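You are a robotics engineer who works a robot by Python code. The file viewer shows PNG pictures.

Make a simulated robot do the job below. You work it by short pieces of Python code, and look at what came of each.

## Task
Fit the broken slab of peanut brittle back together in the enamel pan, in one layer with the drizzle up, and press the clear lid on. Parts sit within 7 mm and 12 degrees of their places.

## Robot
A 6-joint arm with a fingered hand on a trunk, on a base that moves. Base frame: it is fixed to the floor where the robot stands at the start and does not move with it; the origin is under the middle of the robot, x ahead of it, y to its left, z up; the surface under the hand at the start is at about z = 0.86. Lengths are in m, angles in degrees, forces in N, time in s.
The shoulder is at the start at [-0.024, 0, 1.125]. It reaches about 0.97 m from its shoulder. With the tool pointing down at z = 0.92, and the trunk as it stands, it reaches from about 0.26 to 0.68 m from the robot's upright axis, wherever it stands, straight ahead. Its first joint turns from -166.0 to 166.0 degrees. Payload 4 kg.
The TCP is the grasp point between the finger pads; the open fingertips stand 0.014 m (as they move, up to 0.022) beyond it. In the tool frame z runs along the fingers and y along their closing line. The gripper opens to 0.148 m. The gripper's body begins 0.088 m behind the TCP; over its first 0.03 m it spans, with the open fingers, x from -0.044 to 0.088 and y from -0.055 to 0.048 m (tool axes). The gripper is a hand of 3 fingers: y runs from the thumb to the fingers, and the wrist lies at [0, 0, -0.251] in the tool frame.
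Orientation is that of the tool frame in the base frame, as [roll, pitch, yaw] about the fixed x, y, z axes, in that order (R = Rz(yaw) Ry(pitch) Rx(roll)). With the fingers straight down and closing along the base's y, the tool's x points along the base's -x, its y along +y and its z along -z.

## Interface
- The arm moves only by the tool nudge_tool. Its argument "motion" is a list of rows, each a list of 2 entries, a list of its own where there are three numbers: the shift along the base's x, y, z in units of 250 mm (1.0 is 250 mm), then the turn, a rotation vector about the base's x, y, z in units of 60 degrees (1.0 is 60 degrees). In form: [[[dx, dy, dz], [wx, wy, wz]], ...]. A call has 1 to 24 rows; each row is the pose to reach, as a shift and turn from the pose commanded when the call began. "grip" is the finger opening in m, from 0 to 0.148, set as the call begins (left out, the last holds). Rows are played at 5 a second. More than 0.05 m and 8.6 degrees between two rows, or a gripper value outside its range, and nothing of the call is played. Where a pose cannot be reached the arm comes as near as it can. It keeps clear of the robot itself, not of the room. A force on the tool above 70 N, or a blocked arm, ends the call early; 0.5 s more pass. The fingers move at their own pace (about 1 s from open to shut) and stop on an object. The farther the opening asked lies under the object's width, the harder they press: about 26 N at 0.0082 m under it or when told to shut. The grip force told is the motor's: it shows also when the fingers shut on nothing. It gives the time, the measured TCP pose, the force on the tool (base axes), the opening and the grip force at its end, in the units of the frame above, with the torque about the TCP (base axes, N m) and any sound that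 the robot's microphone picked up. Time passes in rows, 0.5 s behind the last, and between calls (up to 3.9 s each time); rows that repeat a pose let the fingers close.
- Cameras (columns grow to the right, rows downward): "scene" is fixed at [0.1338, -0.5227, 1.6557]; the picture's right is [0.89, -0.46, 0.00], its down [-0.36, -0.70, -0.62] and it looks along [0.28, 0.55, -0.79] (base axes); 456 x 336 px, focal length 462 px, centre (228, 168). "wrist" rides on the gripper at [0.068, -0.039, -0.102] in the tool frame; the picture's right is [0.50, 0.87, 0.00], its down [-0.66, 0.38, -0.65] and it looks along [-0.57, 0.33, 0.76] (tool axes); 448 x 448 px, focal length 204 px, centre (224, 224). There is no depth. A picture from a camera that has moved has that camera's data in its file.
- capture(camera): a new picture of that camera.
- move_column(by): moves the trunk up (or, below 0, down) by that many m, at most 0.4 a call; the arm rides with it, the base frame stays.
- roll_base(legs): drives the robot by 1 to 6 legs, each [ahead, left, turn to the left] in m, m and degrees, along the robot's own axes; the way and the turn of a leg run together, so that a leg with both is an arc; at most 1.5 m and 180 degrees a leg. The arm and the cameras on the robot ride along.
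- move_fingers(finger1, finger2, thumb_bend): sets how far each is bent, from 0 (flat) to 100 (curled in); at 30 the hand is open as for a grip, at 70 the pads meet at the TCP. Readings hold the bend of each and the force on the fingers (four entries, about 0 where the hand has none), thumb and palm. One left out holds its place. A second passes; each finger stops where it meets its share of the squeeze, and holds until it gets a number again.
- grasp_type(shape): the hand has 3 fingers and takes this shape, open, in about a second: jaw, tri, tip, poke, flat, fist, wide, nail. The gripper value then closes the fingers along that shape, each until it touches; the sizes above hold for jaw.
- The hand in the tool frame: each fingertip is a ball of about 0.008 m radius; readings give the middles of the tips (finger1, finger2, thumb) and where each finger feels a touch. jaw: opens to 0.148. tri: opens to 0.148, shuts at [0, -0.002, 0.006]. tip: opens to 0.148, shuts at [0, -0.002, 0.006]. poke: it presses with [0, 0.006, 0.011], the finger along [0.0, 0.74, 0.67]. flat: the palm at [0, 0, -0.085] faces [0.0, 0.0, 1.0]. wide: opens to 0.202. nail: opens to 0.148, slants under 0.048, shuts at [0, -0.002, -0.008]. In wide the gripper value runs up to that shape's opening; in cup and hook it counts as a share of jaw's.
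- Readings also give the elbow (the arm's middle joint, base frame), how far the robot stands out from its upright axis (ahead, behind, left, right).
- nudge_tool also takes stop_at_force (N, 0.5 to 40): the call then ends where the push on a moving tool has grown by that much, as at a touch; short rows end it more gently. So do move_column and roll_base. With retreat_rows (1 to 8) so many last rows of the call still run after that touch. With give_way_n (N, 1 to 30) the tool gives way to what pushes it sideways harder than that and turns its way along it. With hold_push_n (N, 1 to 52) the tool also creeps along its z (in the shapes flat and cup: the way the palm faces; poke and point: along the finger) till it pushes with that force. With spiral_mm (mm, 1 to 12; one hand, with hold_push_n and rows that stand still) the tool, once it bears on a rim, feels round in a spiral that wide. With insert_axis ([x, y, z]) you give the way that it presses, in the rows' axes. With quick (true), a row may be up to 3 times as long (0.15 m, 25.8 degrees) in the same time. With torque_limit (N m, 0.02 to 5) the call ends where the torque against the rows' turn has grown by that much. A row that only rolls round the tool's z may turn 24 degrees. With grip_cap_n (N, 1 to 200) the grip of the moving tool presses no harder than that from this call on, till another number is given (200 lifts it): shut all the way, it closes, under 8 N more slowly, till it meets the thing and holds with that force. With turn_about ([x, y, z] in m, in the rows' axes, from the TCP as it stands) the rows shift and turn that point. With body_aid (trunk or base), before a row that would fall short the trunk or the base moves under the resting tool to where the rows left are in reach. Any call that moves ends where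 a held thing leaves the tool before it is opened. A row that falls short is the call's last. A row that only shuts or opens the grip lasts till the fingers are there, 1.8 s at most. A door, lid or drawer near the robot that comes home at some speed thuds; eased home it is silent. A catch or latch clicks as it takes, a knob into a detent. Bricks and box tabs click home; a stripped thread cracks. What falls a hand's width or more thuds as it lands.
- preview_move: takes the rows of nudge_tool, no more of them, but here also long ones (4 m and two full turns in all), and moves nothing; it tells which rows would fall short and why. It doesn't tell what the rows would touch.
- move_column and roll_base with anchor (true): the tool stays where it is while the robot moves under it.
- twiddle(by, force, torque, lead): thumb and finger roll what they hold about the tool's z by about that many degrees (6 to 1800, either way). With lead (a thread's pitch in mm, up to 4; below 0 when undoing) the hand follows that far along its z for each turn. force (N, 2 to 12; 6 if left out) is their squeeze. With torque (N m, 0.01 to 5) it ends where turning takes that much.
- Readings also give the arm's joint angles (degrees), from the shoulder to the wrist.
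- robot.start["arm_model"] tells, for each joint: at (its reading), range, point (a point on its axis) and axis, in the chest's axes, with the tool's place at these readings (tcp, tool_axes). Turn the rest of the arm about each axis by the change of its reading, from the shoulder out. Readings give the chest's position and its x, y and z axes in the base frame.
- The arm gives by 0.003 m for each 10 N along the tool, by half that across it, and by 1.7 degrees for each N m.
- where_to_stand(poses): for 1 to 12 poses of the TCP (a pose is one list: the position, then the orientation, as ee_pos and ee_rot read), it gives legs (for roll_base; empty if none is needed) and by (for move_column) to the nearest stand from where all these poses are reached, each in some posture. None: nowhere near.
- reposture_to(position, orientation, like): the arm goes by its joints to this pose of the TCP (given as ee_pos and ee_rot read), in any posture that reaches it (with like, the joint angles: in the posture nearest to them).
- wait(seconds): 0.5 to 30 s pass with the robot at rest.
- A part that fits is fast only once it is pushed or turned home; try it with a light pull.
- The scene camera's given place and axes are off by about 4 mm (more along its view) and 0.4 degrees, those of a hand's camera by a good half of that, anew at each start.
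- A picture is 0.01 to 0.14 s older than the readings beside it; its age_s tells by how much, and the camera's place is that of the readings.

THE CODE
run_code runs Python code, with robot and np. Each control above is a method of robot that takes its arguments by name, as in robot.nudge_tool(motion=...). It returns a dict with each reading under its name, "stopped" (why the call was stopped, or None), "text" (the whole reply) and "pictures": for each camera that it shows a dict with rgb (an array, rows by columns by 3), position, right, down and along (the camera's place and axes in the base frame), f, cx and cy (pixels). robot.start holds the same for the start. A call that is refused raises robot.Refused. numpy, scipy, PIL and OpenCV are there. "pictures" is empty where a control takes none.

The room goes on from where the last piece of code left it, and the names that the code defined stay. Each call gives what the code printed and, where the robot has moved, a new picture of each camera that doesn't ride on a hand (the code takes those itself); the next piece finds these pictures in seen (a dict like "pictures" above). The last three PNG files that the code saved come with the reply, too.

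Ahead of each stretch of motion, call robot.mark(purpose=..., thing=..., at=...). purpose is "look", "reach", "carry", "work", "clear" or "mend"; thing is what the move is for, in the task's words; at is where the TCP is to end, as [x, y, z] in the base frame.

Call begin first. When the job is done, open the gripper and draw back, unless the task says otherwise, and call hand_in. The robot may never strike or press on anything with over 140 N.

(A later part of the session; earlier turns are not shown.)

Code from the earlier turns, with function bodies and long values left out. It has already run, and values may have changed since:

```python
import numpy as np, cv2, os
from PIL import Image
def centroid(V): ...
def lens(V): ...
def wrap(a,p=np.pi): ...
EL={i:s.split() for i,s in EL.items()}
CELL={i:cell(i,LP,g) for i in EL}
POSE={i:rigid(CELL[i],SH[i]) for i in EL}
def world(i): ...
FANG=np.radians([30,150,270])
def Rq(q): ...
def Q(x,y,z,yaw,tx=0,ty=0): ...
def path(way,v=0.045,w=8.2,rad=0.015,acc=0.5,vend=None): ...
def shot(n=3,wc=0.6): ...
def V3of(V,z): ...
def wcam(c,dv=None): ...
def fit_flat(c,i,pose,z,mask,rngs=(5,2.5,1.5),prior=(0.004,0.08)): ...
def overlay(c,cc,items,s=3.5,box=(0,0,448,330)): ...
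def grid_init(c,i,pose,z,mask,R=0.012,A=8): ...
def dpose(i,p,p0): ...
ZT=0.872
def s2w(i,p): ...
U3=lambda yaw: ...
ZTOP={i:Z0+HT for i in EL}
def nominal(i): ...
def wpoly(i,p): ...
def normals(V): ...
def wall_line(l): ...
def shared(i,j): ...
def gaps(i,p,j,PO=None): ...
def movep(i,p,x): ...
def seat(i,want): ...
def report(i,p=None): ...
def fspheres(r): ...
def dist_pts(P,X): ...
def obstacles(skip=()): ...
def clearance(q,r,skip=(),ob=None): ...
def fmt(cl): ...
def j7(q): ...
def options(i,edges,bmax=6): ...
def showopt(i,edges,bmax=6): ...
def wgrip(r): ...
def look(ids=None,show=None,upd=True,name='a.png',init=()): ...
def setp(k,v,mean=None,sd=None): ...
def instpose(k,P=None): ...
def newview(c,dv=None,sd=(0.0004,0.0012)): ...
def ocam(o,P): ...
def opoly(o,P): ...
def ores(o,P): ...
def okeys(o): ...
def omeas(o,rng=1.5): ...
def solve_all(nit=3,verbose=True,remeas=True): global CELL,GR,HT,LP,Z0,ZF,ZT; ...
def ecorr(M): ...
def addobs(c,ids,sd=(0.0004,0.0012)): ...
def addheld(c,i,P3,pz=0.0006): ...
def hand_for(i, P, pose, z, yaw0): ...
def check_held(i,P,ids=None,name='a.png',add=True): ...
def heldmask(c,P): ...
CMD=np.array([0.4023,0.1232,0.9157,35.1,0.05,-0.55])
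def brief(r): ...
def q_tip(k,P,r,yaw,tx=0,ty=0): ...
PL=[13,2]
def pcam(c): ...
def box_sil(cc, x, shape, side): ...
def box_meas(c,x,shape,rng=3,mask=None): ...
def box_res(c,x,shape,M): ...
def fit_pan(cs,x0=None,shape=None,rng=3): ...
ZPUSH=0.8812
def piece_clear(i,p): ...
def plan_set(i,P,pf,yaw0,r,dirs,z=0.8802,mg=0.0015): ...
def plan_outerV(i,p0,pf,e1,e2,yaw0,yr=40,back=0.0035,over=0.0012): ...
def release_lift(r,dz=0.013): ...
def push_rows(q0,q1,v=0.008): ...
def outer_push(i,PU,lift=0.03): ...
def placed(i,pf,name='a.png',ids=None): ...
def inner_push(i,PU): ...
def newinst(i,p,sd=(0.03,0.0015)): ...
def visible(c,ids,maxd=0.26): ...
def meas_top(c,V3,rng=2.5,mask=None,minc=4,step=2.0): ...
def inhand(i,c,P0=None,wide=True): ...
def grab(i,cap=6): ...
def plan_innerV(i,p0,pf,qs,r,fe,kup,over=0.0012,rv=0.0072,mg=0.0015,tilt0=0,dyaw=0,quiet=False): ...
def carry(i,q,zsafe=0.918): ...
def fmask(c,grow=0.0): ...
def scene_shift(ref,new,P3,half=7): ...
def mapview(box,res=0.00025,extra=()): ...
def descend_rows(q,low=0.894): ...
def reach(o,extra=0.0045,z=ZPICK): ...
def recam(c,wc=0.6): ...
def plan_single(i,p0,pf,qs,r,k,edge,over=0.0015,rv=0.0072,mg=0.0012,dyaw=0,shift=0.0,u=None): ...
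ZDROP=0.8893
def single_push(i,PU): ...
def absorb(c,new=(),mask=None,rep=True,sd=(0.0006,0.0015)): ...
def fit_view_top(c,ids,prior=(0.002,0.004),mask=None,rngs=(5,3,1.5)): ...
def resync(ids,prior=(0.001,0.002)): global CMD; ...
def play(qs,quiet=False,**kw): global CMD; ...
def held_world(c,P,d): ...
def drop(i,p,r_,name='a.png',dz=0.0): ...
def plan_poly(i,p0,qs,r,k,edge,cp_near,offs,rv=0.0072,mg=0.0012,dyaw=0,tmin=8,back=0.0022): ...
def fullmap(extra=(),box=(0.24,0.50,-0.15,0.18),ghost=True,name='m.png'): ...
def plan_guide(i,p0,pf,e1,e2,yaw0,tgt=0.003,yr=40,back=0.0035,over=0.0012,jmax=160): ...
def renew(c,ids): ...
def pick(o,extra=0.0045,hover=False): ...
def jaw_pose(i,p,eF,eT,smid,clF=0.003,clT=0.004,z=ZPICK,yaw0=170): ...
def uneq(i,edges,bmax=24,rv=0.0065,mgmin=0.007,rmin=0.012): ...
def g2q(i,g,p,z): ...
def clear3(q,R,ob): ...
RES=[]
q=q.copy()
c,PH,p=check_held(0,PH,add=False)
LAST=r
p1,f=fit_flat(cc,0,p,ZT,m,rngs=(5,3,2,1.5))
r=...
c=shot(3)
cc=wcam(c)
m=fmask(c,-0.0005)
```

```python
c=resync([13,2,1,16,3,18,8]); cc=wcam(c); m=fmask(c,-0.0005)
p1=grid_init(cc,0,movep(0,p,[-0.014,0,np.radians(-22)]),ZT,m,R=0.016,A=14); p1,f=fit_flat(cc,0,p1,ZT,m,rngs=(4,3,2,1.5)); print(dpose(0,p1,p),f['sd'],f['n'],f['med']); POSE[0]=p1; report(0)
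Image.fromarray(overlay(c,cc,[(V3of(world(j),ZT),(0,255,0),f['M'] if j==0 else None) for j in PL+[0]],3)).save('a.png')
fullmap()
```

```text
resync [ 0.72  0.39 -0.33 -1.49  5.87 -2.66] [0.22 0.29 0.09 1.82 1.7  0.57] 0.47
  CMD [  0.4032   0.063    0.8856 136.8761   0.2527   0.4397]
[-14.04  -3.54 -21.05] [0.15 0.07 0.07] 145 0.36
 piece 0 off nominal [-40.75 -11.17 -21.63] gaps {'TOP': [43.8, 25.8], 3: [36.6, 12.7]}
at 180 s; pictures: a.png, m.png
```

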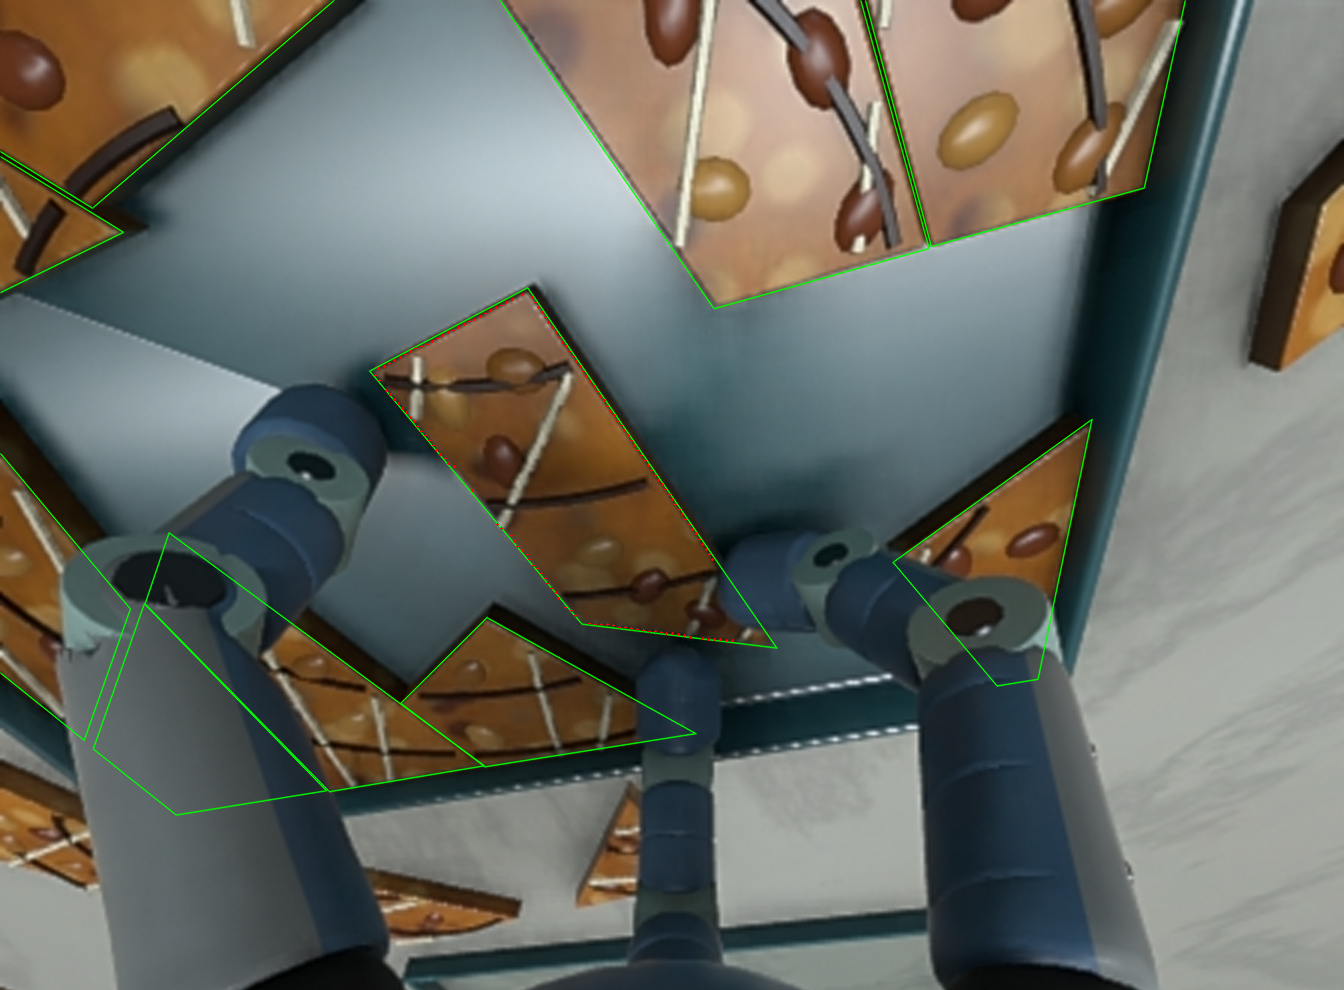

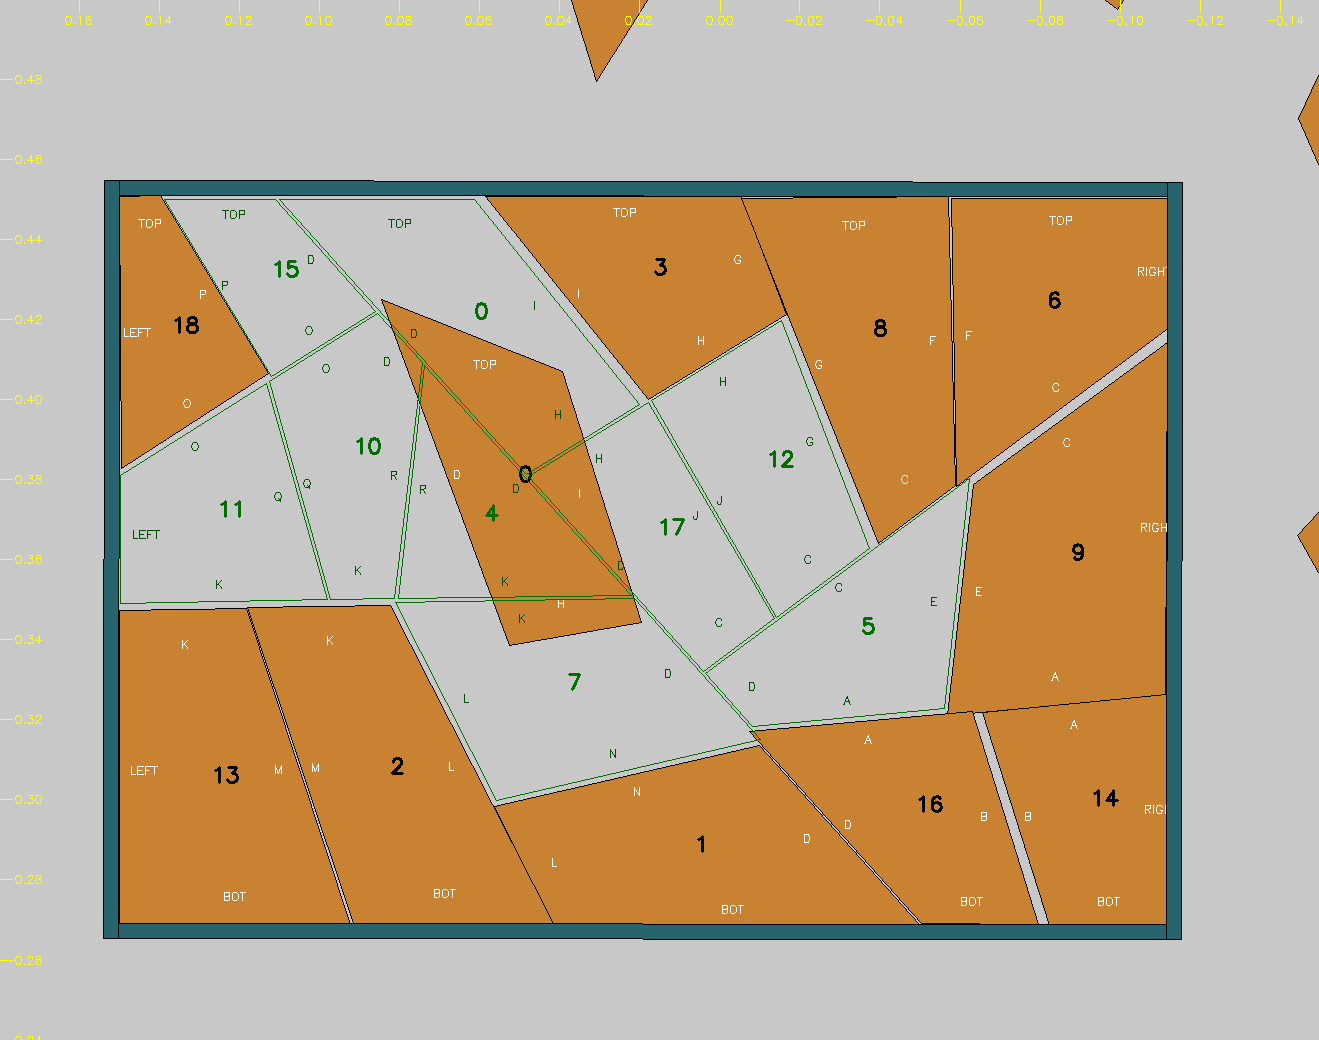

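```python
CMD[5]=0.3
def lerp_pose(i,p0,p1,s,sr=None):
    d=centroid(wpoly(i,p1))-centroid(wpoly(i,p0)); return movep(i,p0,[*(d*s),wrap(p1[0]-p0[0],2*np.pi)*(s if sr is None else sr)])
def vpose(i,p,e1,s1,e2,s2,k1,k2,t=0,back=0.0,rv=0.0076,z=None):
    # tips k1,k2 on edges e1,e2 at s1,s2 from the edges' starts; t>0 lifts the third tip
    V=wpoly(i,p); N=normals(V); T=[]
    for e,s in ((e1,s1),(e2,s2)):
        a=EL[i].index(e); T.append(V[a]+np.array([-N[a][1],N[a][0]])*s+N[a]*(rv+back))
    return T
def pairpose(T,k1,k2,r,t,yaw0,z=ZPUSH-0.0058):
    d=T[1]-T[0]; U=U3(0); d0=U[k2]-U[k1]; yaw=yaw0+wrap(np.degrees(np.arctan2(d[1],d[0])-np.arctan2(d0[1],d0[0]))-yaw0,360)
    uk=U3(yaw)[3-k1-k2]; q=Q(0,0,0,yaw,uk[1]*t,-uk[0]*t); mt=np.array([np.mean([r*np.cos(FANG[k]) for k in (k1,k2)]),np.mean([r*np.sin(FANG[k]) for k in (k1,k2)]),0.006])
    q[:3]=np.r_[(T[0]+T[1])/2,z]-Rq(q).apply(mt); return q
pf=seat(0,{3:-0.3,'TOP':0}); ob=obstacles([0]); p0=POSE[0]
for sD,sH in ((0.074,0.023),(0.077,0.023),(0.080,0.023),(0.074,0.021),(0.078,0.021),(0.082,0.021)):
    T=vpose(0,p0,'D',sD,'H',sH,1,2); r_=np.linalg.norm(T[1]-T[0])/np.sqrt(3); out=[]
    for s in (-0.08,0,0.2,0.4,0.6,0.8,1.03):
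        T=vpose(0,lerp_pose(0,p0,pf,s,np.clip(s/0.9,0,1)),'D',sD,'H',sH,1,2)
        for t in range(0,30):
            q=pairpose(T,1,2,r_,t,170); cl=clearance(q,r_,ob=ob)
            if cl[0][0]>0.0018: break
        out.append((s,t,round(q[3]),round(cl[1][0]*1e3,1),round(cl[2][0]*1e3,1)))
    print(sD,sH,'r %.1f'%(r_*1e3),out)
```

```text
0.074 0.023 r 24.0 [(-0.08, 12, 184, np.float64(7.2), np.float64(17.6)), (0, 11, 184, np.float64(8.2), np.float64(20.9)), (0.2, 6, 189, np.float64(12.1), np.float64(30.5)), (0.4, 0, 194, np.float64(17.3), np.float64(35.2)), (0.6, 0, 199, np.float64(23.6), np.float64(24.4)), (0.8, 0, 204, np.float64(30.6), np.float64(13.4)), (1.03, 0, 206, np.float64(30.6), np.float64(3.4))]
0.077 0.023 r 22.8 [(-0.08, 12, 187, np.float64(6.9), np.float64(17.6)), (0, 11, 187, np.float64(7.8), np.float64(20.9)), (0.2, 1, 192, np.float64(11.8), np.float64(30.5)), (0.4, 0, 197, np.float64(16.6), np.float64(35.0)), (0.6, 0, 202, np.float64(22.7), np.float64(24.2)), (0.8, 0, 207, np.float64(29.6), np.float64(13.3)), (1.03, 0, 209, np.float64(31.7), np.float64(3.4))]
0.08 0.023 r 21.6 [(-0.08, 11, 191, np.float64(6.5), np.float64(17.6)), (0, 10, 191, np.float64(7.5), np.float64(20.9)), (0.2, 0, 196, np.float64(11.3), np.float64(30.5)), (0.4, 0, 200, np.float64(16.0), np.float64(34.7)), (0.6, 0, 205, np.float64(22.0), np.float64(23.9)), (0.8, 0, 210, np.float64(28.8), np.float64(13.2)), (1.03, 0, 212, np.float64(31.5), np.float64(3.4))]
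0.074 0.021 r 23.1 [(-0.08, 12, 183, np.float64(7.2), np.float64(17.7)), (0, 12, 183, np.float64(8.2), np.float64(21.0)), (0.2, 7, 187, np.float64(12.1), np.float64(30.4)), (0.4, 0, 192, np.float64(17.3), np.float64(36.1)), (0.6, 0, 197, np.float64(23.6), np.float64(25.4)), (0.8, 0, 202, np.float64(30.6), np.float64(14.6)), (1.03, 0, 204, np.float64(30.7), np.float64(4.9))]
0.078 0.021 r 21.4 [(-0.08, 12, 187, np.float64(6.8), np.float64(17.7)), (0, 12, 187, np.float64(7.7), np.float64(21.0)), (0.2, 1, 192, np.float64(11.7), np.float64(30.4)), (0.4, 0, 196, np.float64(16.5), np.float64(35.7)), (0.6, 0, 201, np.float64(22.5), np.float64(25.0)), (0.8, 0, 206, np.float64(29.3), np.float64(14.4)), (1.03, 0, 208, np.float64(31.6), np.float64(4.7))]
0.082 0.021 r 19.9 [(-0.08, 10, 192, np.float64(6.3), np.float64(17.7)), (0, 9, 192, np.float64(7.2), np.float64(21.0)), (0.2, 0, 196, np.float64(11.1), np.float64(30.4)), (0.4, 0, 201, np.float64(15.6), np.float64(35.3)), (0.6, 0, 206, np.float64(21.4), np.float64(24.6)), (0.8, 0, 211, np.float64(28.2), np.float64(14.2)), (1.03, 0, 213, np.float64(31.4), np.float64(4.6))]
at 180 s; pictures: none, as the robot has not moved
```

```python
sD,sH=0.077,0.022
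T=vpose(0,p0,'D',sD,'H',sH,1,2); r_=np.linalg.norm(T[1]-T[0])/np.sqrt(3)
def qs_at(s,back=0.0):
    T=vpose(0,lerp_pose(0,p0,pf,s,np.clip(s/0.92,0,1)),'D',sD,'H',sH,1,2,back=back); return pairpose(T,1,2,r_,13*np.clip(1-(s-0.05)/0.45,0,1),190)
q0=qs_at(-0.09); top=q0+[0,0,0.014,0,0,0]
robot.mark(purpose='mend',thing='brittle piece 0',at=[float(x) for x in q0[:3]])
r=play([CMD+[0,0,0.011,0,0,0]])
r=play(path([top],v=0.03),grip=wgrip(r_)); print(r['fingertips'],r_)
c=look([0,13,2,1,16,3,18],upd=False); print(fmt(clearance(q0,r_)))
```

```text
t 180.3 stop None cmd [0.4032, 0.063, 0.8966, 136.8761, 0.2527, 0.3] err [-1.6, 0.9, 0.2, 0.1, 0.1, -0.2] F [0.9, 0.4, 0.6] w 0.0737 gf 0.0 bend [65.0, 65.0, 36.0] ff [0.0, 0.0, 0.0, 0.1, 0.0, 0.1] j7 -55.4
t 182.4 stop None cmd [0.3303, 0.0504, 0.8978, 186.5936, 5.1643, 11.9302] err [-1.6, -0.4, 0.6, -0.0, -0.1, -0.0] F [0.1, -0.2, 0.2] w 0.028 gf 0.0 bend [66.0, 66.0, 62.0] ff [0.0, 0.0, 0.0, 0.0, 0.1, 0.0] j7 -113.5
[[0.015, 0.0099, 0.0037], [-0.0148, 0.0094, 0.0042], [-0.0005, -0.0211, 0.0052]] 0.022284440829757553
  see 0 [-0.51  0.03 -0.03] [0.28 0.27 0.19] 66 0.54 *
  see 13 [-0.07  0.35  0.27] [0.25 0.15 0.17] 54 0.37 *
  see 2 [-0.08  0.16 -0.  ] [0.19 0.12 0.15] 92 0.66 *
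  see 1 [-0.01  0.18 -0.  ] [0.1  0.05 0.08] 195 0.31 *
  see 16 [-0.03 -0.33  0.21] [0.19 0.11 0.1 ] 108 0.31 *
  see 18 [-1.16  1.12  0.42] [1.52 0.54 0.5 ] 23 0.24 
[(2.7, 2), (0.1, 0), (3.1, 0)]
at 182 s; pictures: scene, a.png
```

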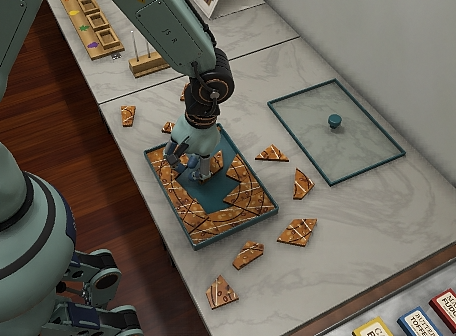

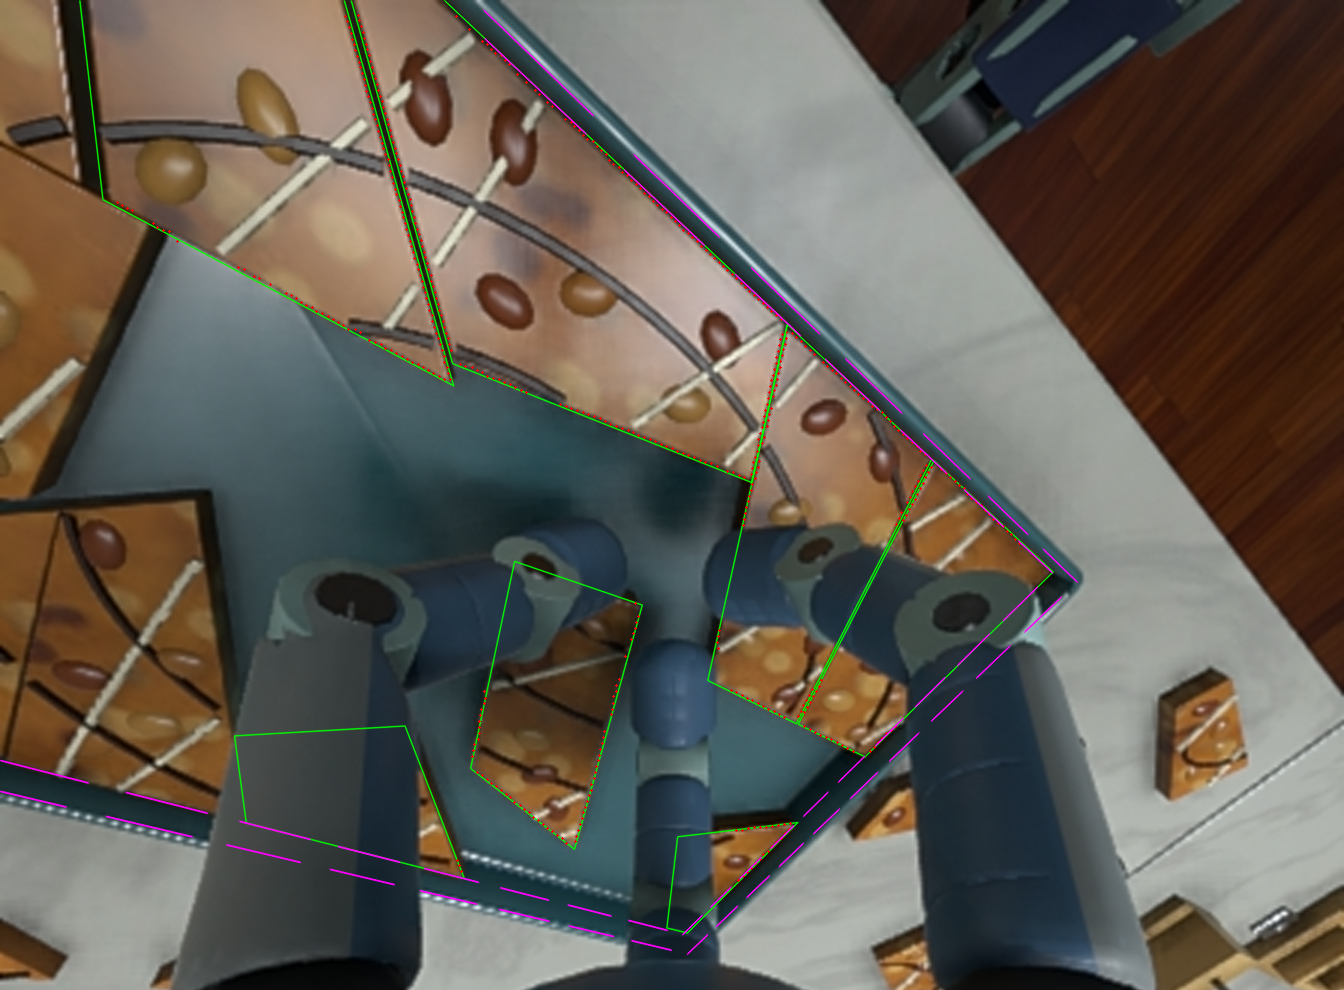

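```python
sD,sH=0.074,0.023; p0=POSE[0]
T=vpose(0,p0,'D',sD,'H',sH,1,2); r_=np.linalg.norm(T[1]-T[0])/np.sqrt(3); print(r_)
N=normals(world(0)); b=np.linalg.solve(N[[3,0]],[0.003,0.0035]); q0=qs_at(0)+[*b,0,0,0,0]
print(fmt(clearance(q0,r_)), (q0-CMD).round(4))
r=play([q0+[0,0,0.011,0,0,0]],grip=wgrip(r_)); print(r['fingertips'])
```

```text
0.02398175320536304
[(3.0, 2), (2.3, 0), (2.8, 0)] [ 0.0008  0.0032 -0.0138 -2.2303  0.4604 -0.21  ]
t 183.1 stop None cmd [0.3311, 0.0536, 0.8949, 184.3633, 5.6246, 11.7202] err [-1.0, 0.5, 0.5, 0.2, -0.0, -0.1] F [0.7, 0.5, 0.9] w 0.0323 gf 0.0 bend [61.0, 62.0, 61.0] ff [0.0, 0.0, 0.1, 0.0, 0.1, 0.0] j7 -112.1
[[0.0221, 0.012, 0.006], [-0.0196, 0.0119, 0.0065], [0.0006, -0.0243, 0.0062]]
at 183 s; pictures: scene
```

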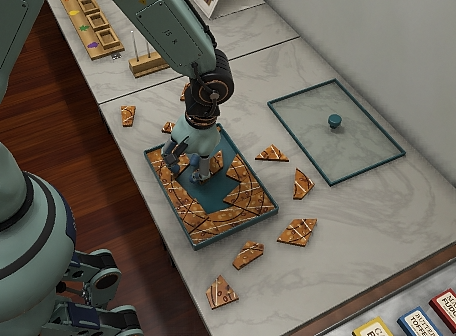

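```python
L=np.linalg.norm(centroid(wpoly(0,pf))-centroid(wpoly(0,p0))); print(L)
ss=[0,0.1,0.24,0.39,0.54,0.68,0.80,0.89,0.95,0.99,1.015,1.033,1.033]
qs=[q0+[0,0,0.004,0,0,0],q0]+[qs_at(s) for s in ss]; q1=qs[-1]; bk=np.array([-0.95,-0.1,0,0,0,0])
qs+=[q1+bk*0.003+[0,0,0.001,0,0,0],q1+bk*0.005+[0,0,0.010,0,0,0],q1+bk*0.005+[0,0,0.03,0,0,0]]
robot.mark(purpose='work',thing='brittle piece 0',at=[float(x) for x in q1[:3]])
r=play(qs)
c=placed(0,pf); absorb(c,new=[0,3])
```

```text
0.042445108303288515
t 187.1 stop None cmd [0.3742, 0.0433, 0.9114, 205.9648, 0.0, 0.0] err [-1.5, 0.6, 0.2, 0.0, 0.1, -0.0] F [0.3, 0.2, -0.2] w 0.0323 gf 0.0 bend [61.0, 62.0, 61.0] ff [0.0, 0.0, 0.0, 0.0, 0.0, 0.1] j7 -127.9
  see 0 [0.68 0.46 0.36] [0.33 0.24 0.28] 58 0.4 *
  see 1 [ 0.45 -0.37  0.03] [0.13 0.04 0.07] 144 0.19 *
  see 2 [ 0.47 -0.25 -0.12] [0.32 0.15 0.17] 89 0.62 *
  see 3 [ 0.74 -0.61 -0.17] [0.44 0.16 0.13] 40 0.27 *
  see 6 [ 0.86 -0.59 -0.06] [0.12 0.08 0.05] 115 0.22 *
  see 8 [ 0.82 -0.69 -0.19] [0.11 0.09 0.05] 177 0.52 *
  see 13 [0.52 0.   0.01] [0.38 0.13 0.3 ] 47 0.3 *
  see 15 [ 0.35 -0.04  0.05] [2.99 0.88 0.83] 19 0.54 
  see 18 [-0.43  0.65 -0.14] [1.38 0.41 0.52] 28 0.32 
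slab 262.1 180.9 g 0.39+-0.05 z0 0.8603 h 6.71 zf 0.8648 bt [-0.39  0.12] dM [-0.5  1.1 -3.1 -3.6  1.9 -3.7] med 0.42 maxshape 0.07
  view [-0.4  0.4 -0.4  0.3  0.8 -0. ]
 piece 0 off nominal [ 0.63 -2.61  0.33] gaps {'TOP': [0.3, 0.6], 3: [-0.1, 0.7]}
 piece 1 off nominal [-0.93  0.97  0.02] gaps {'BOT': [0.0, 0.0], 2: [0.1, 0.0], 16: [0.5, 0.8]}
 piece 2 off nominal [-0.83  0.4   0.22] gaps {'BOT': [0.1, 0.3], 1: [0.0, 0.1], 13: [0.4, 0.8]}
 piece 3 off nominal [ 0.79 -1.87 -0.33] gaps {'TOP': [0.3, -0.1], 0: [0.7, -0.1], 8: [0.3, -0.2]}
 piece 6 off nominal [ 0.5  -0.87  0.18] gaps {'RIGHT': [-0.5, -0.4], 'TOP': [0.4, 0.5], 8: [0.6, 0.1], 9: [2.2, 2.6]}
 piece 8 off nominal [ 0.8  -1.34  0.57] gaps {'TOP': [-0.0, 0.5], 3: [-0.2, 0.3], 6: [0.1, 0.6]}
 piece 9 off nominal [-1.94 -0.24 -0.18] gaps {'RIGHT': [0.2, -0.1], 6: [2.6, 2.2], 14: [-0.0, -0.1], 16: [-0.4, -0.4]}
 piece 13 off nominal [-1.03  0.16 -0.1 ] gaps {'LEFT': [0.3, 0.1], 'BOT': [-0.0, -0.1], 2: [0.8, 0.4]}
 piece 16 off nominal [-0.7   1.41 -0.22] gaps {'BOT': [0.2, 0.1], 1: [0.8, 0.5], 9: [-0.4, -0.4], 14: [2.5, 2.4]}
at 187 s; pictures: scene, a.png
```

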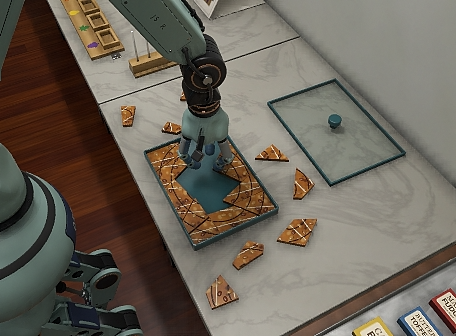

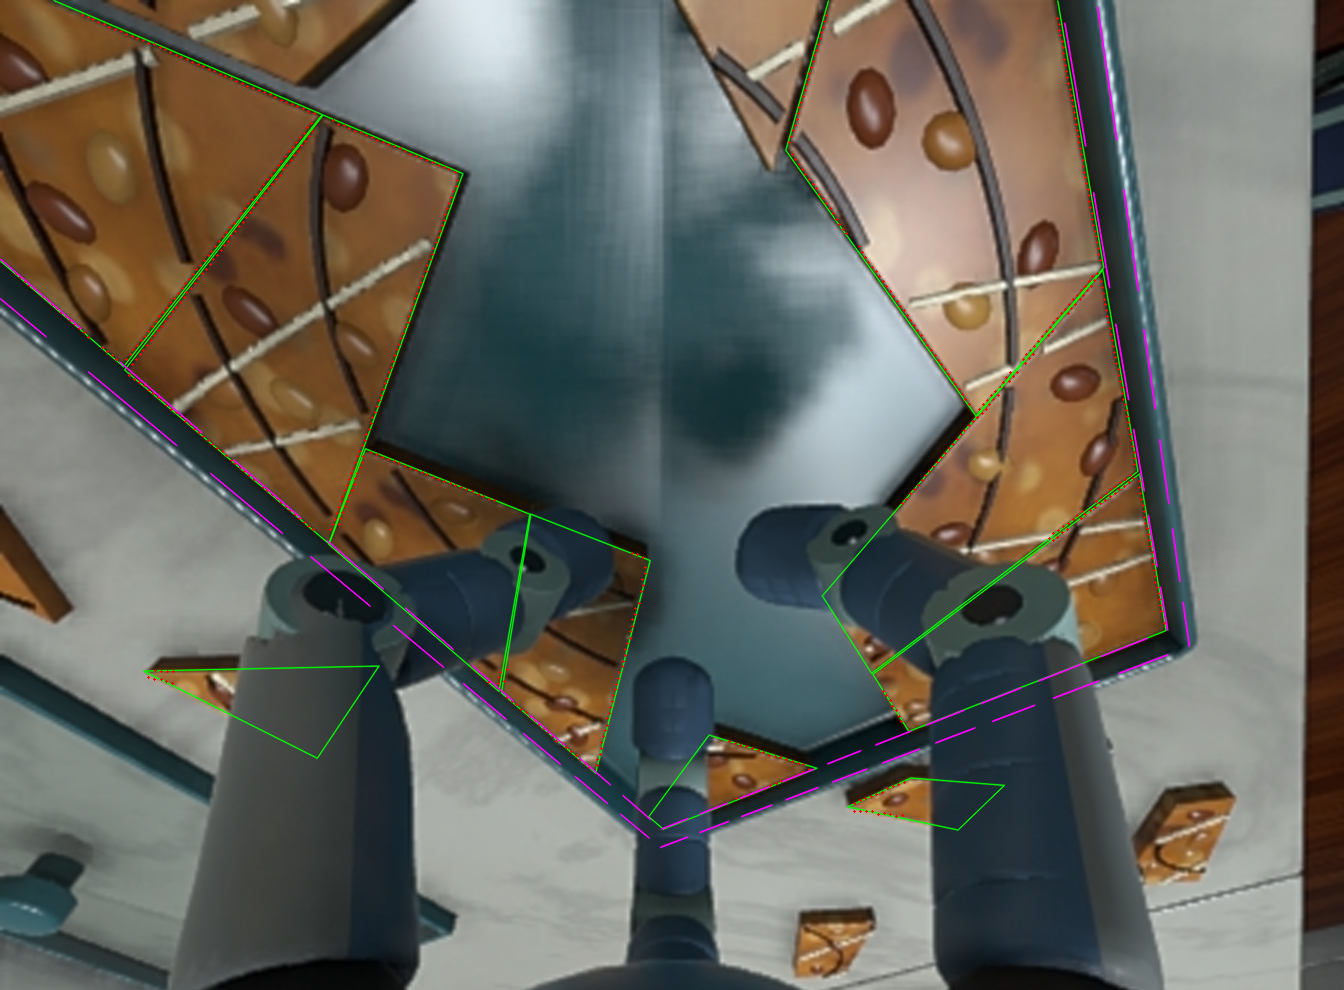

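```python
CMD[:3]+=[-0.0006,0.0004,-0.0001]
O=showopt(15,'D O P',4)
def centre(i,want):
    # pose whose gaps come nearest to the wanted ones
    p=seat(i,want); report(i,p); return p
pf=centre(15,{18:1.5,0:1.5,'TOP':1.5})
fullmap([(O[0]['qs'],O[0]['g']['r'],(255,0,0))])
```

```text
0 ['P', 'D', 'O'] b28 r21.8 mg11 com5 yaw 40->123 pick [(46.7, 'LEFT'), (1.5, 'LEFT'), (51.1, 17)] place [(2.5, 18), (-5.1, 'TOP'), (11.9, 18)]
1 ['O', 'P', 'D'] b28 r21.8 mg11 com5 yaw 160->243 pick [(45.4, 17), (46.7, 'LEFT'), (8.1, 'LEFT')] place [(11.9, 18), (2.5, 18), (-5.1, 'TOP')]
2 ['P', 'D', 'O'] b25 r21.8 mg11 com5 yaw 43->126 pick [(47.8, 'LEFT'), (0.7, 'LEFT'), (50.2, 17)] place [(2.5, 18), (-5.7, 'TOP'), (13.1, 18)]
3 ['O', 'P', 'D'] b25 r21.8 mg11 com5 yaw 163->246 pick [(44.4, 17), (47.8, 'LEFT'), (7.3, 'LEFT')] place [(13.1, 18), (2.5, 18), (-5.7, 'TOP')]
4 ['P', 'D', 'O'] b27 r21.8 mg10 com4 yaw 46->129 pick [(48.9, 'LEFT'), (-0.1, 'LEFT'), (49.4, 17)] place [(2.5, 18), (-6.3, 'TOP'), (12.5, 0)]
 piece 15 off nominal [-0.42 -1.95  0.33] gaps {'TOP': [1.4, 1.5], 0: [1.7, 1.7], 18: [1.8, 1.6]}
at 187 s; pictures: m.png
```

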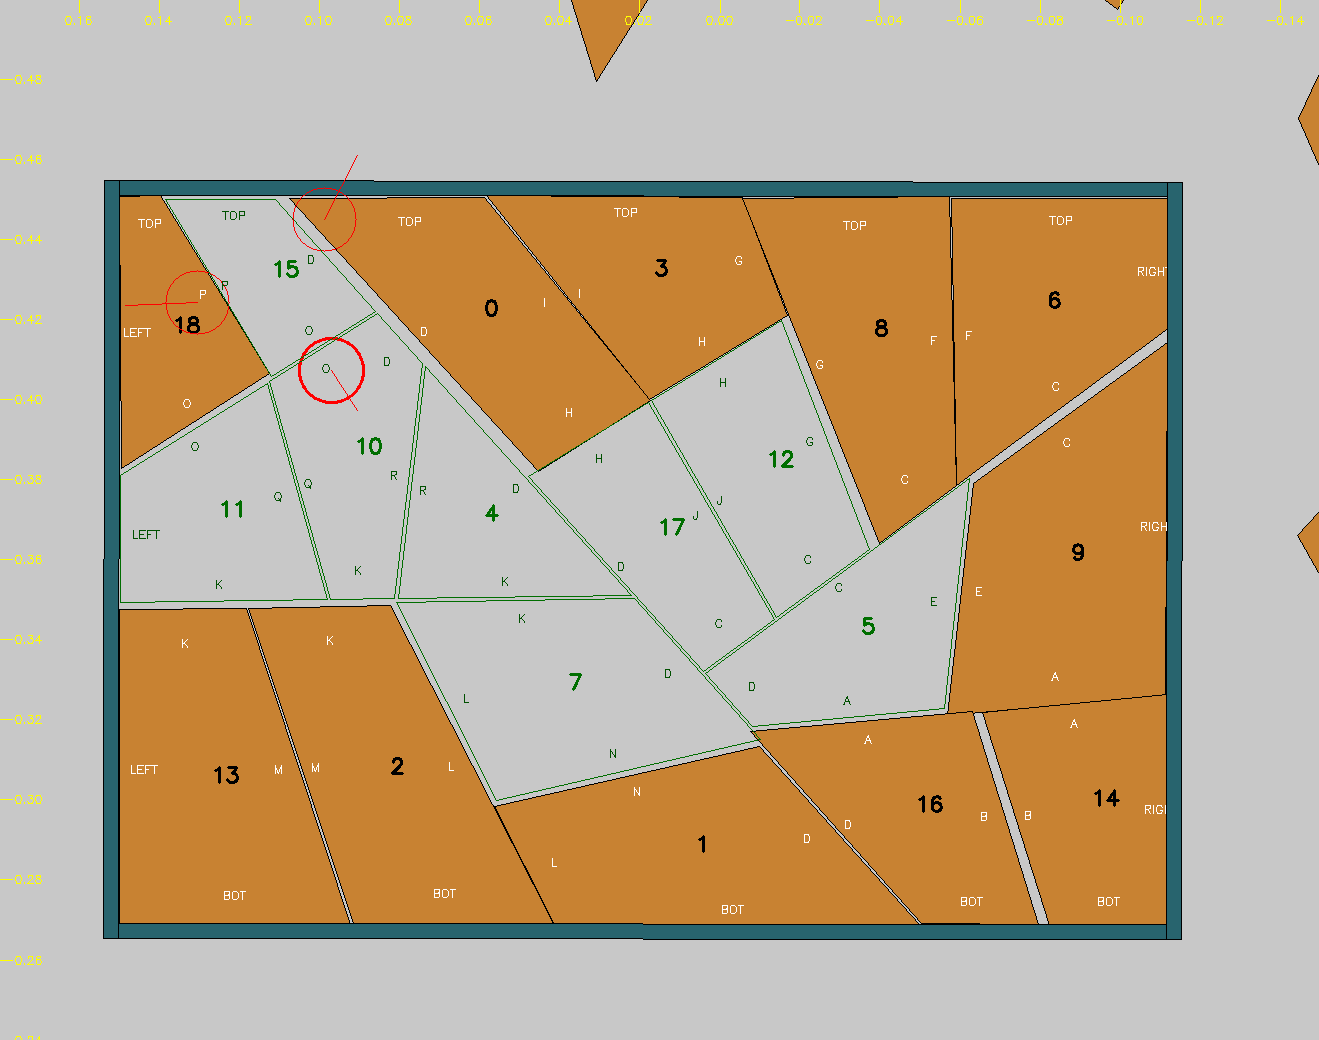

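```python
def line_pose(i,p,e,s,r,k1,k2,t,yaw0,back=0.0,rv=0.0076,dy=0):
    h=0.866*r; T=vpose(i,p,e,s-h,e,s+h,k1,k2,back=back,rv=rv); return pairpose(T,k1,k2,r,t,yaw0)
def touch_shift(q,r,i,p,u):
    # how far the hand has to move along u till it touches piece i
    ob=[(i,wpoly(i,p),ZT+0.001)]
    for s in np.arange(-0.008,0.008,0.0001):
        if min(d for d,_ in clearance(q+np.r_[u*s,0,0,0,0],r,ob=ob))<-0.0012: return s
pf=seat(15,{18:1.5,0:1.5,'TOP':0}); ob=obstacles([15]); print(EL[15],lens(CELL[15]))
u=-normals(wpoly(15,pf))[0]
for r_ in (0.0095,0.011):
  for s in (0.011,0.013,0.0155,0.018):
    for k1,k2 in ((1,2),(2,1)):
      q=line_pose(15,pf,'O',s,r_,k1,k2,0,246)
      if abs(q[3]-246)<40: print(r_,s,round(q[3]),round(j7(q)),fmt(clearance(q,r_,ob=ob)),fmt(clearance(q,r_,ob=[(15,wpoly(15,pf),ZT)])))
```

```text
['O', 'D', 'TOP', 'P'] [0.03086632 0.03748025 0.02758894 0.05163848]
0.0095 0.011 242 -155 [(16.2, 0), (0.3, 18), (4.6, 0)] [(13.2, 15), (-0.5, 15), (-0.5, 15)]
0.0095 0.013 242 -155 [(14.3, 0), (0.6, 18), (3.0, 0)] [(13.2, 15), (-0.5, 15), (-0.5, 15)]
0.0095 0.0155 242 -155 [(11.8, 0), (1.5, 18), (1.2, 0)] [(13.2, 15), (-0.5, 15), (-0.5, 15)]
0.0095 0.018 242 -156 [(9.4, 0), (2.6, 18), (-0.6, 0)] [(13.2, 15), (-0.5, 15), (-0.5, 15)]
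0.011 0.011 242 -155 [(16.6, 0), (0.3, 18), (3.6, 0)] [(15.4, 15), (-0.5, 15), (-0.5, 15)]
0.011 0.013 242 -155 [(14.6, 0), (0.4, 18), (2.1, 0)] [(15.4, 15), (-0.5, 15), (-0.5, 15)]
0.011 0.0155 242 -155 [(12.2, 0), (1.0, 18), (0.5, 0)] [(15.4, 15), (-0.5, 15), (-0.5, 15)]
0.011 0.018 242 -156 [(9.8, 0), (2.2, 18), (-1.7, 0)] [(15.4, 15), (-0.5, 15), (-0.5, 15)]
at 187 s; pictures: none, as the robot has not moved
```

```python
o=O[3]; PH=pick(o,0.0045)
RO=o['g']['r']+0.003
if PH is not None:
    ob=obstacles([15])
    for tg in (7,8,9,10,11):
        p=seat(15,{18:2.5,0:2.5,'TOP':tg}); q=hand_for(15,PH,p,ZDROP,246); print(tg,q.round(4),round(j7(q)),fmt(clearance(q,RO,ob=ob))); report(15,p)
```

```text
t 189.4 stop None cmd [0.3506, 0.2048, 0.8756, 163.3687, 0.0, 0.0] err [-0.0, -0.7, 0.3, 0.1, 0.0, 0.1] F [0.0, -0.9, 0.7] w 0.0368 gf 0.2 bend [60.0, 60.0, 60.0] ff [0.1, 0.1, 0.1, 0.1, 0.0, 0.0] j7 -54.9
  see 12 [-0.25 -0.31 -0.22] [1.13 0.39 0.32] 39 0.62 
  see 15 [-0.67  0.41  0.63] [0.36 0.16 0.13] 62 0.56 *
  see 17 [-0.19 -0.09 -0.34] [0.15 0.05 0.06] 98 0.19 *
slab 262.1 180.8 g 0.39+-0.05 z0 0.8603 h 6.72 zf 0.8647 bt [-0.39  0.15] dM [-0.5  1.2 -3.1 -3.5  2.1 -3.9] med 0.41 maxshape 0.10
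  view [ 0.4 -0.1  0.4 -0.8  0.7  1.3]
t 190.4 stop None cmd [0.3506, 0.2048, 0.8756, 163.3687, 0.0, 0.0] err [0.1, -0.8, 0.4, 0.2, -0.0, 0.0] F [-0.1, 0.0, -0.1] w 0.0292 gf 6.0 bend [63.0, 63.0, 62.0] ff [4.7, 5.1, 0.0, 0.0, 5.1, 0.0] j7 -55.0
    touch: [[0.0141, 0.0075, 0.0051], [-0.0151, 0.0072, 0.0059], [-0.0019, -0.0159, 0.0059]]
[[0.0181, 0.0104, 0.0051], [-0.0186, 0.0113, 0.0058], [0.0004, -0.0216, 0.0057]]
  in hand 15 [ 0.36  1.13 -0.09 -0.05 -0.19 -0.89] 43 0.54 z [7.9 8.  7.9 7.8]
  in hand 15 [ 0.35  1.13 -0.06 -0.02 -0.14 -0.88] 42 0.48 z [8.  8.  7.9 7.9]
7 [  0.421    0.1024   0.8893 245.2243   0.       0.    ] -157 [(13.3, 0), (2.8, 18), (-1.1, 'TOP')]
 piece 15 off nominal [-6.   -6.07  0.21] gaps {'TOP': [7.0, 7.1], 0: [2.5, 2.4], 18: [2.5, 2.3]}
8 [  0.4201   0.1017   0.8893 245.2704   0.       0.    ] -157 [(13.4, 0), (2.8, 18), (-0.2, 'TOP')]
 piece 15 off nominal [-6.96 -6.78  0.26] gaps {'TOP': [7.9, 8.1], 0: [2.6, 2.5], 18: [2.6, 2.4]}
9 [  0.4191   0.101    0.8893 245.3163   0.       0.    ] -157 [(13.5, 0), (2.8, 18), (0.5, 'TOP')]
 piece 15 off nominal [-7.93 -7.5   0.3 ] gaps {'TOP': [8.9, 9.0], 0: [2.7, 2.6], 18: [2.7, 2.5]}
10 [  0.4182   0.1003   0.8893 245.3621   0.       0.    ] -157 [(13.6, 0), (2.8, 18), (1.2, 'TOP')]
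 piece 15 off nominal [-8.89 -8.21  0.35] gaps {'TOP': [9.9, 10.0], 0: [2.8, 2.8], 18: [2.8, 2.7]}
11 [  0.4172   0.0996   0.8893 245.4078   0.       0.    ] -157 [(13.6, 0), (2.8, 18), (2.0, 'TOP')]
 piece 15 off nominal [-9.85 -8.92  0.39] gaps {'TOP': [10.8, 11.0], 0: [2.9, 2.9], 18: [2.9, 2.8]}
at 190 s; pictures: scene, a.png, b.png
```

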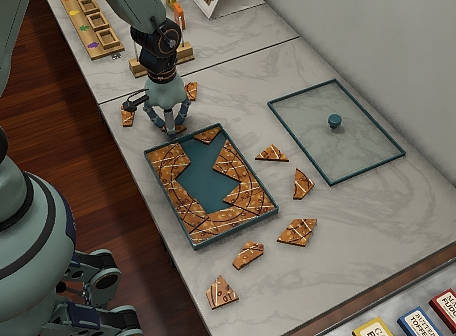

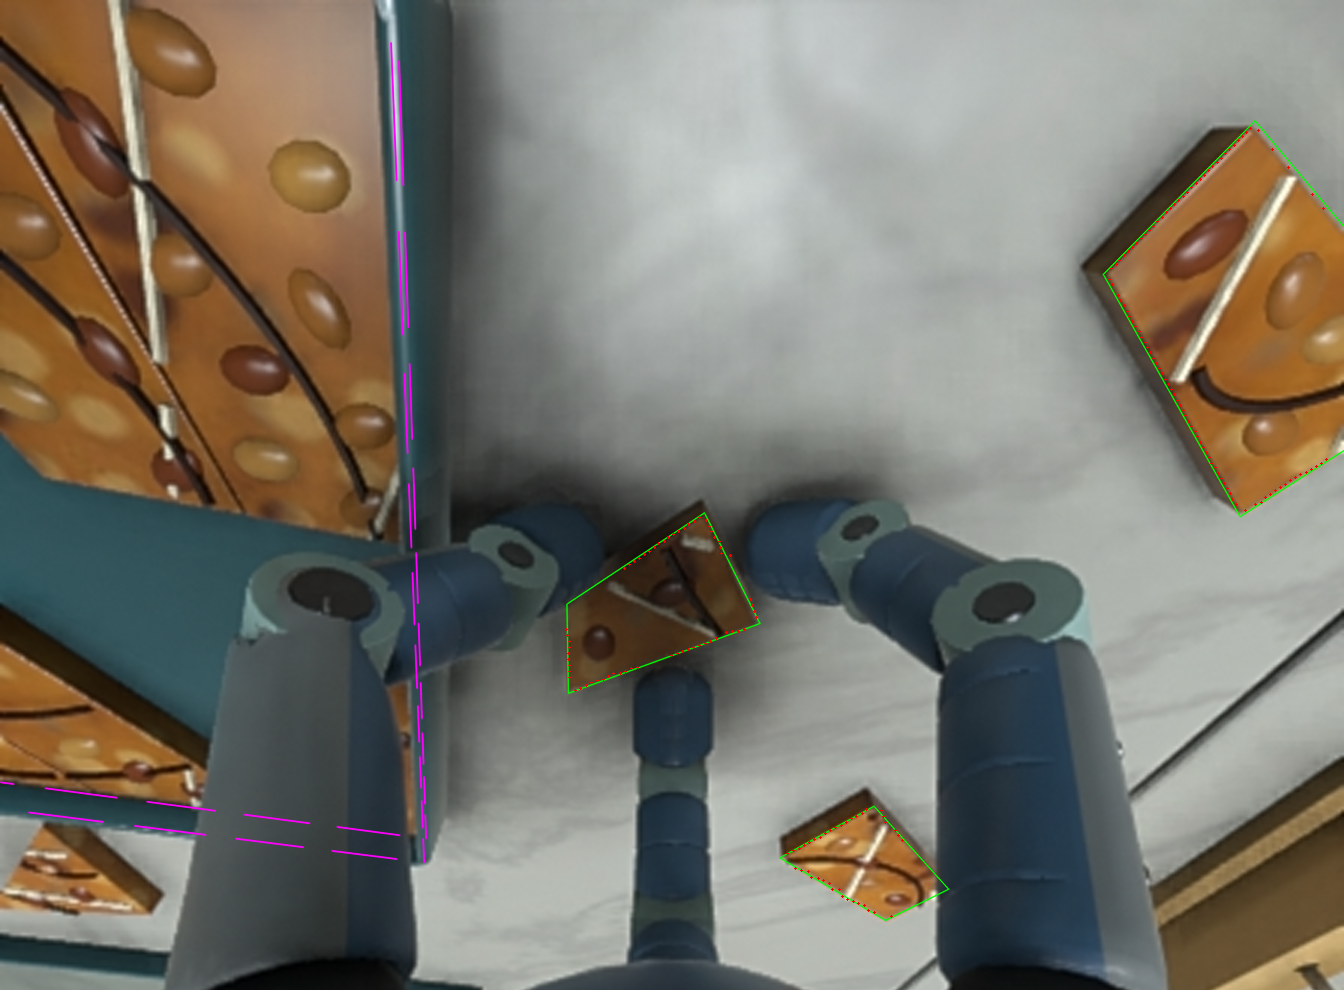

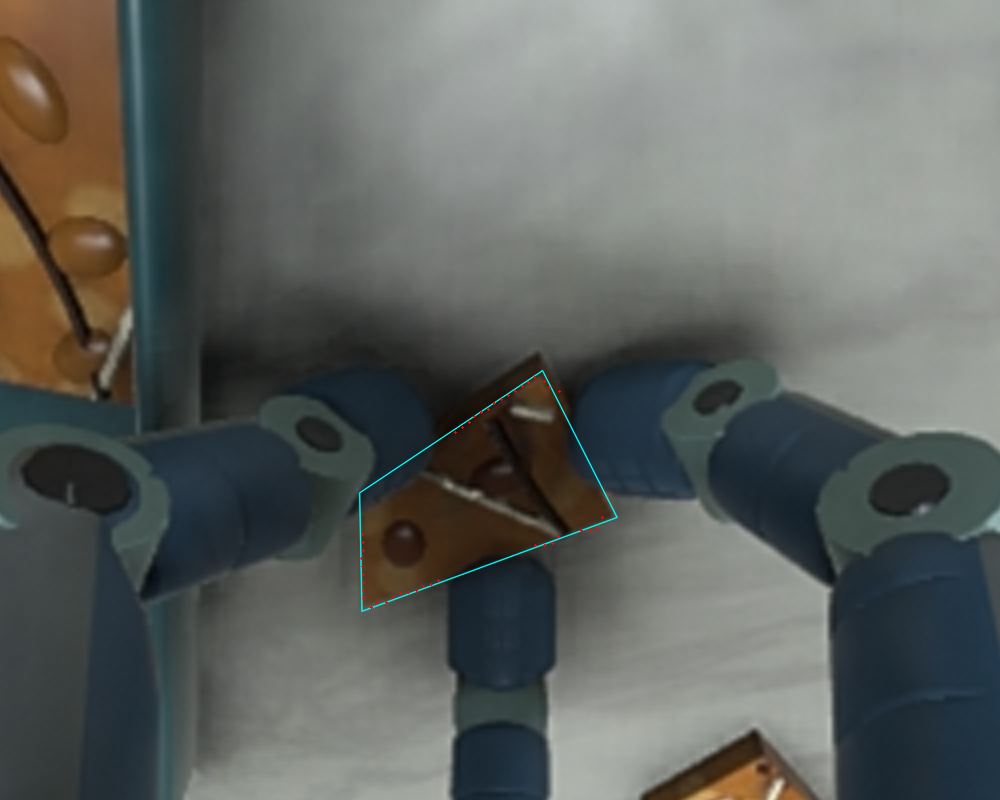

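```python
pd=seat(15,{18:2.9,0:2.9,'TOP':11}); q=hand_for(15,PH,pd,ZDROP,246)
r=carry(15,q); c,PH,p=check_held(15,PH)
```

```text
t 193.7 stop None cmd [0.4171, 0.0994, 0.8893, 245.2551, 0.0, 0.0] err [-0.8, -0.6, -0.8, 0.1, 0.2, -0.2] F [-0.3, -0.6, 0.3] w 0.0291 gf 5.8 bend [63.0, 63.0, 62.0] ff [4.0, 5.1, 0.0, 0.0, 5.1, 0.0] j7 -157.6
    touch: [[0.0128, 0.0075, 0.0052], [-0.0151, 0.006, 0.0057], [-0.0019, -0.0163, 0.0059]]
  in hand 15 [-0.31 -0.45 -0.07 -1.72 -0.1   1.1 ] 38 0.39 z [7.1 7.9 8.3 8. ]
  see 13 [-1.04  1.46 -0.22] [0.63 0.26 0.36] 47 0.4
  see 2 [-1.29  0.79 -0.34] [0.33 0.21 0.14] 81 0.44
  see 1 [-0.92  1.33 -0.3 ] [1.06 0.73 0.3 ] 28 0.22
  see 3 [-0.01  0.81  0.2 ] [0.13 0.05 0.07] 137 0.35
  see 18 [-1.11  1.45 -0.46] [0.46 0.28 0.21] 38 0.34
  see 0 [-0.07  1.18 -0.05] [0.12 0.06 0.06] 154 0.35
 piece 15 off nominal [-9.41 -8.98 -0.81] gaps {'TOP': [10.4, 10.0], 0: [3.0, 2.3], 18: [3.8, 2.6]}
at 194 s; pictures: scene, a.png
```

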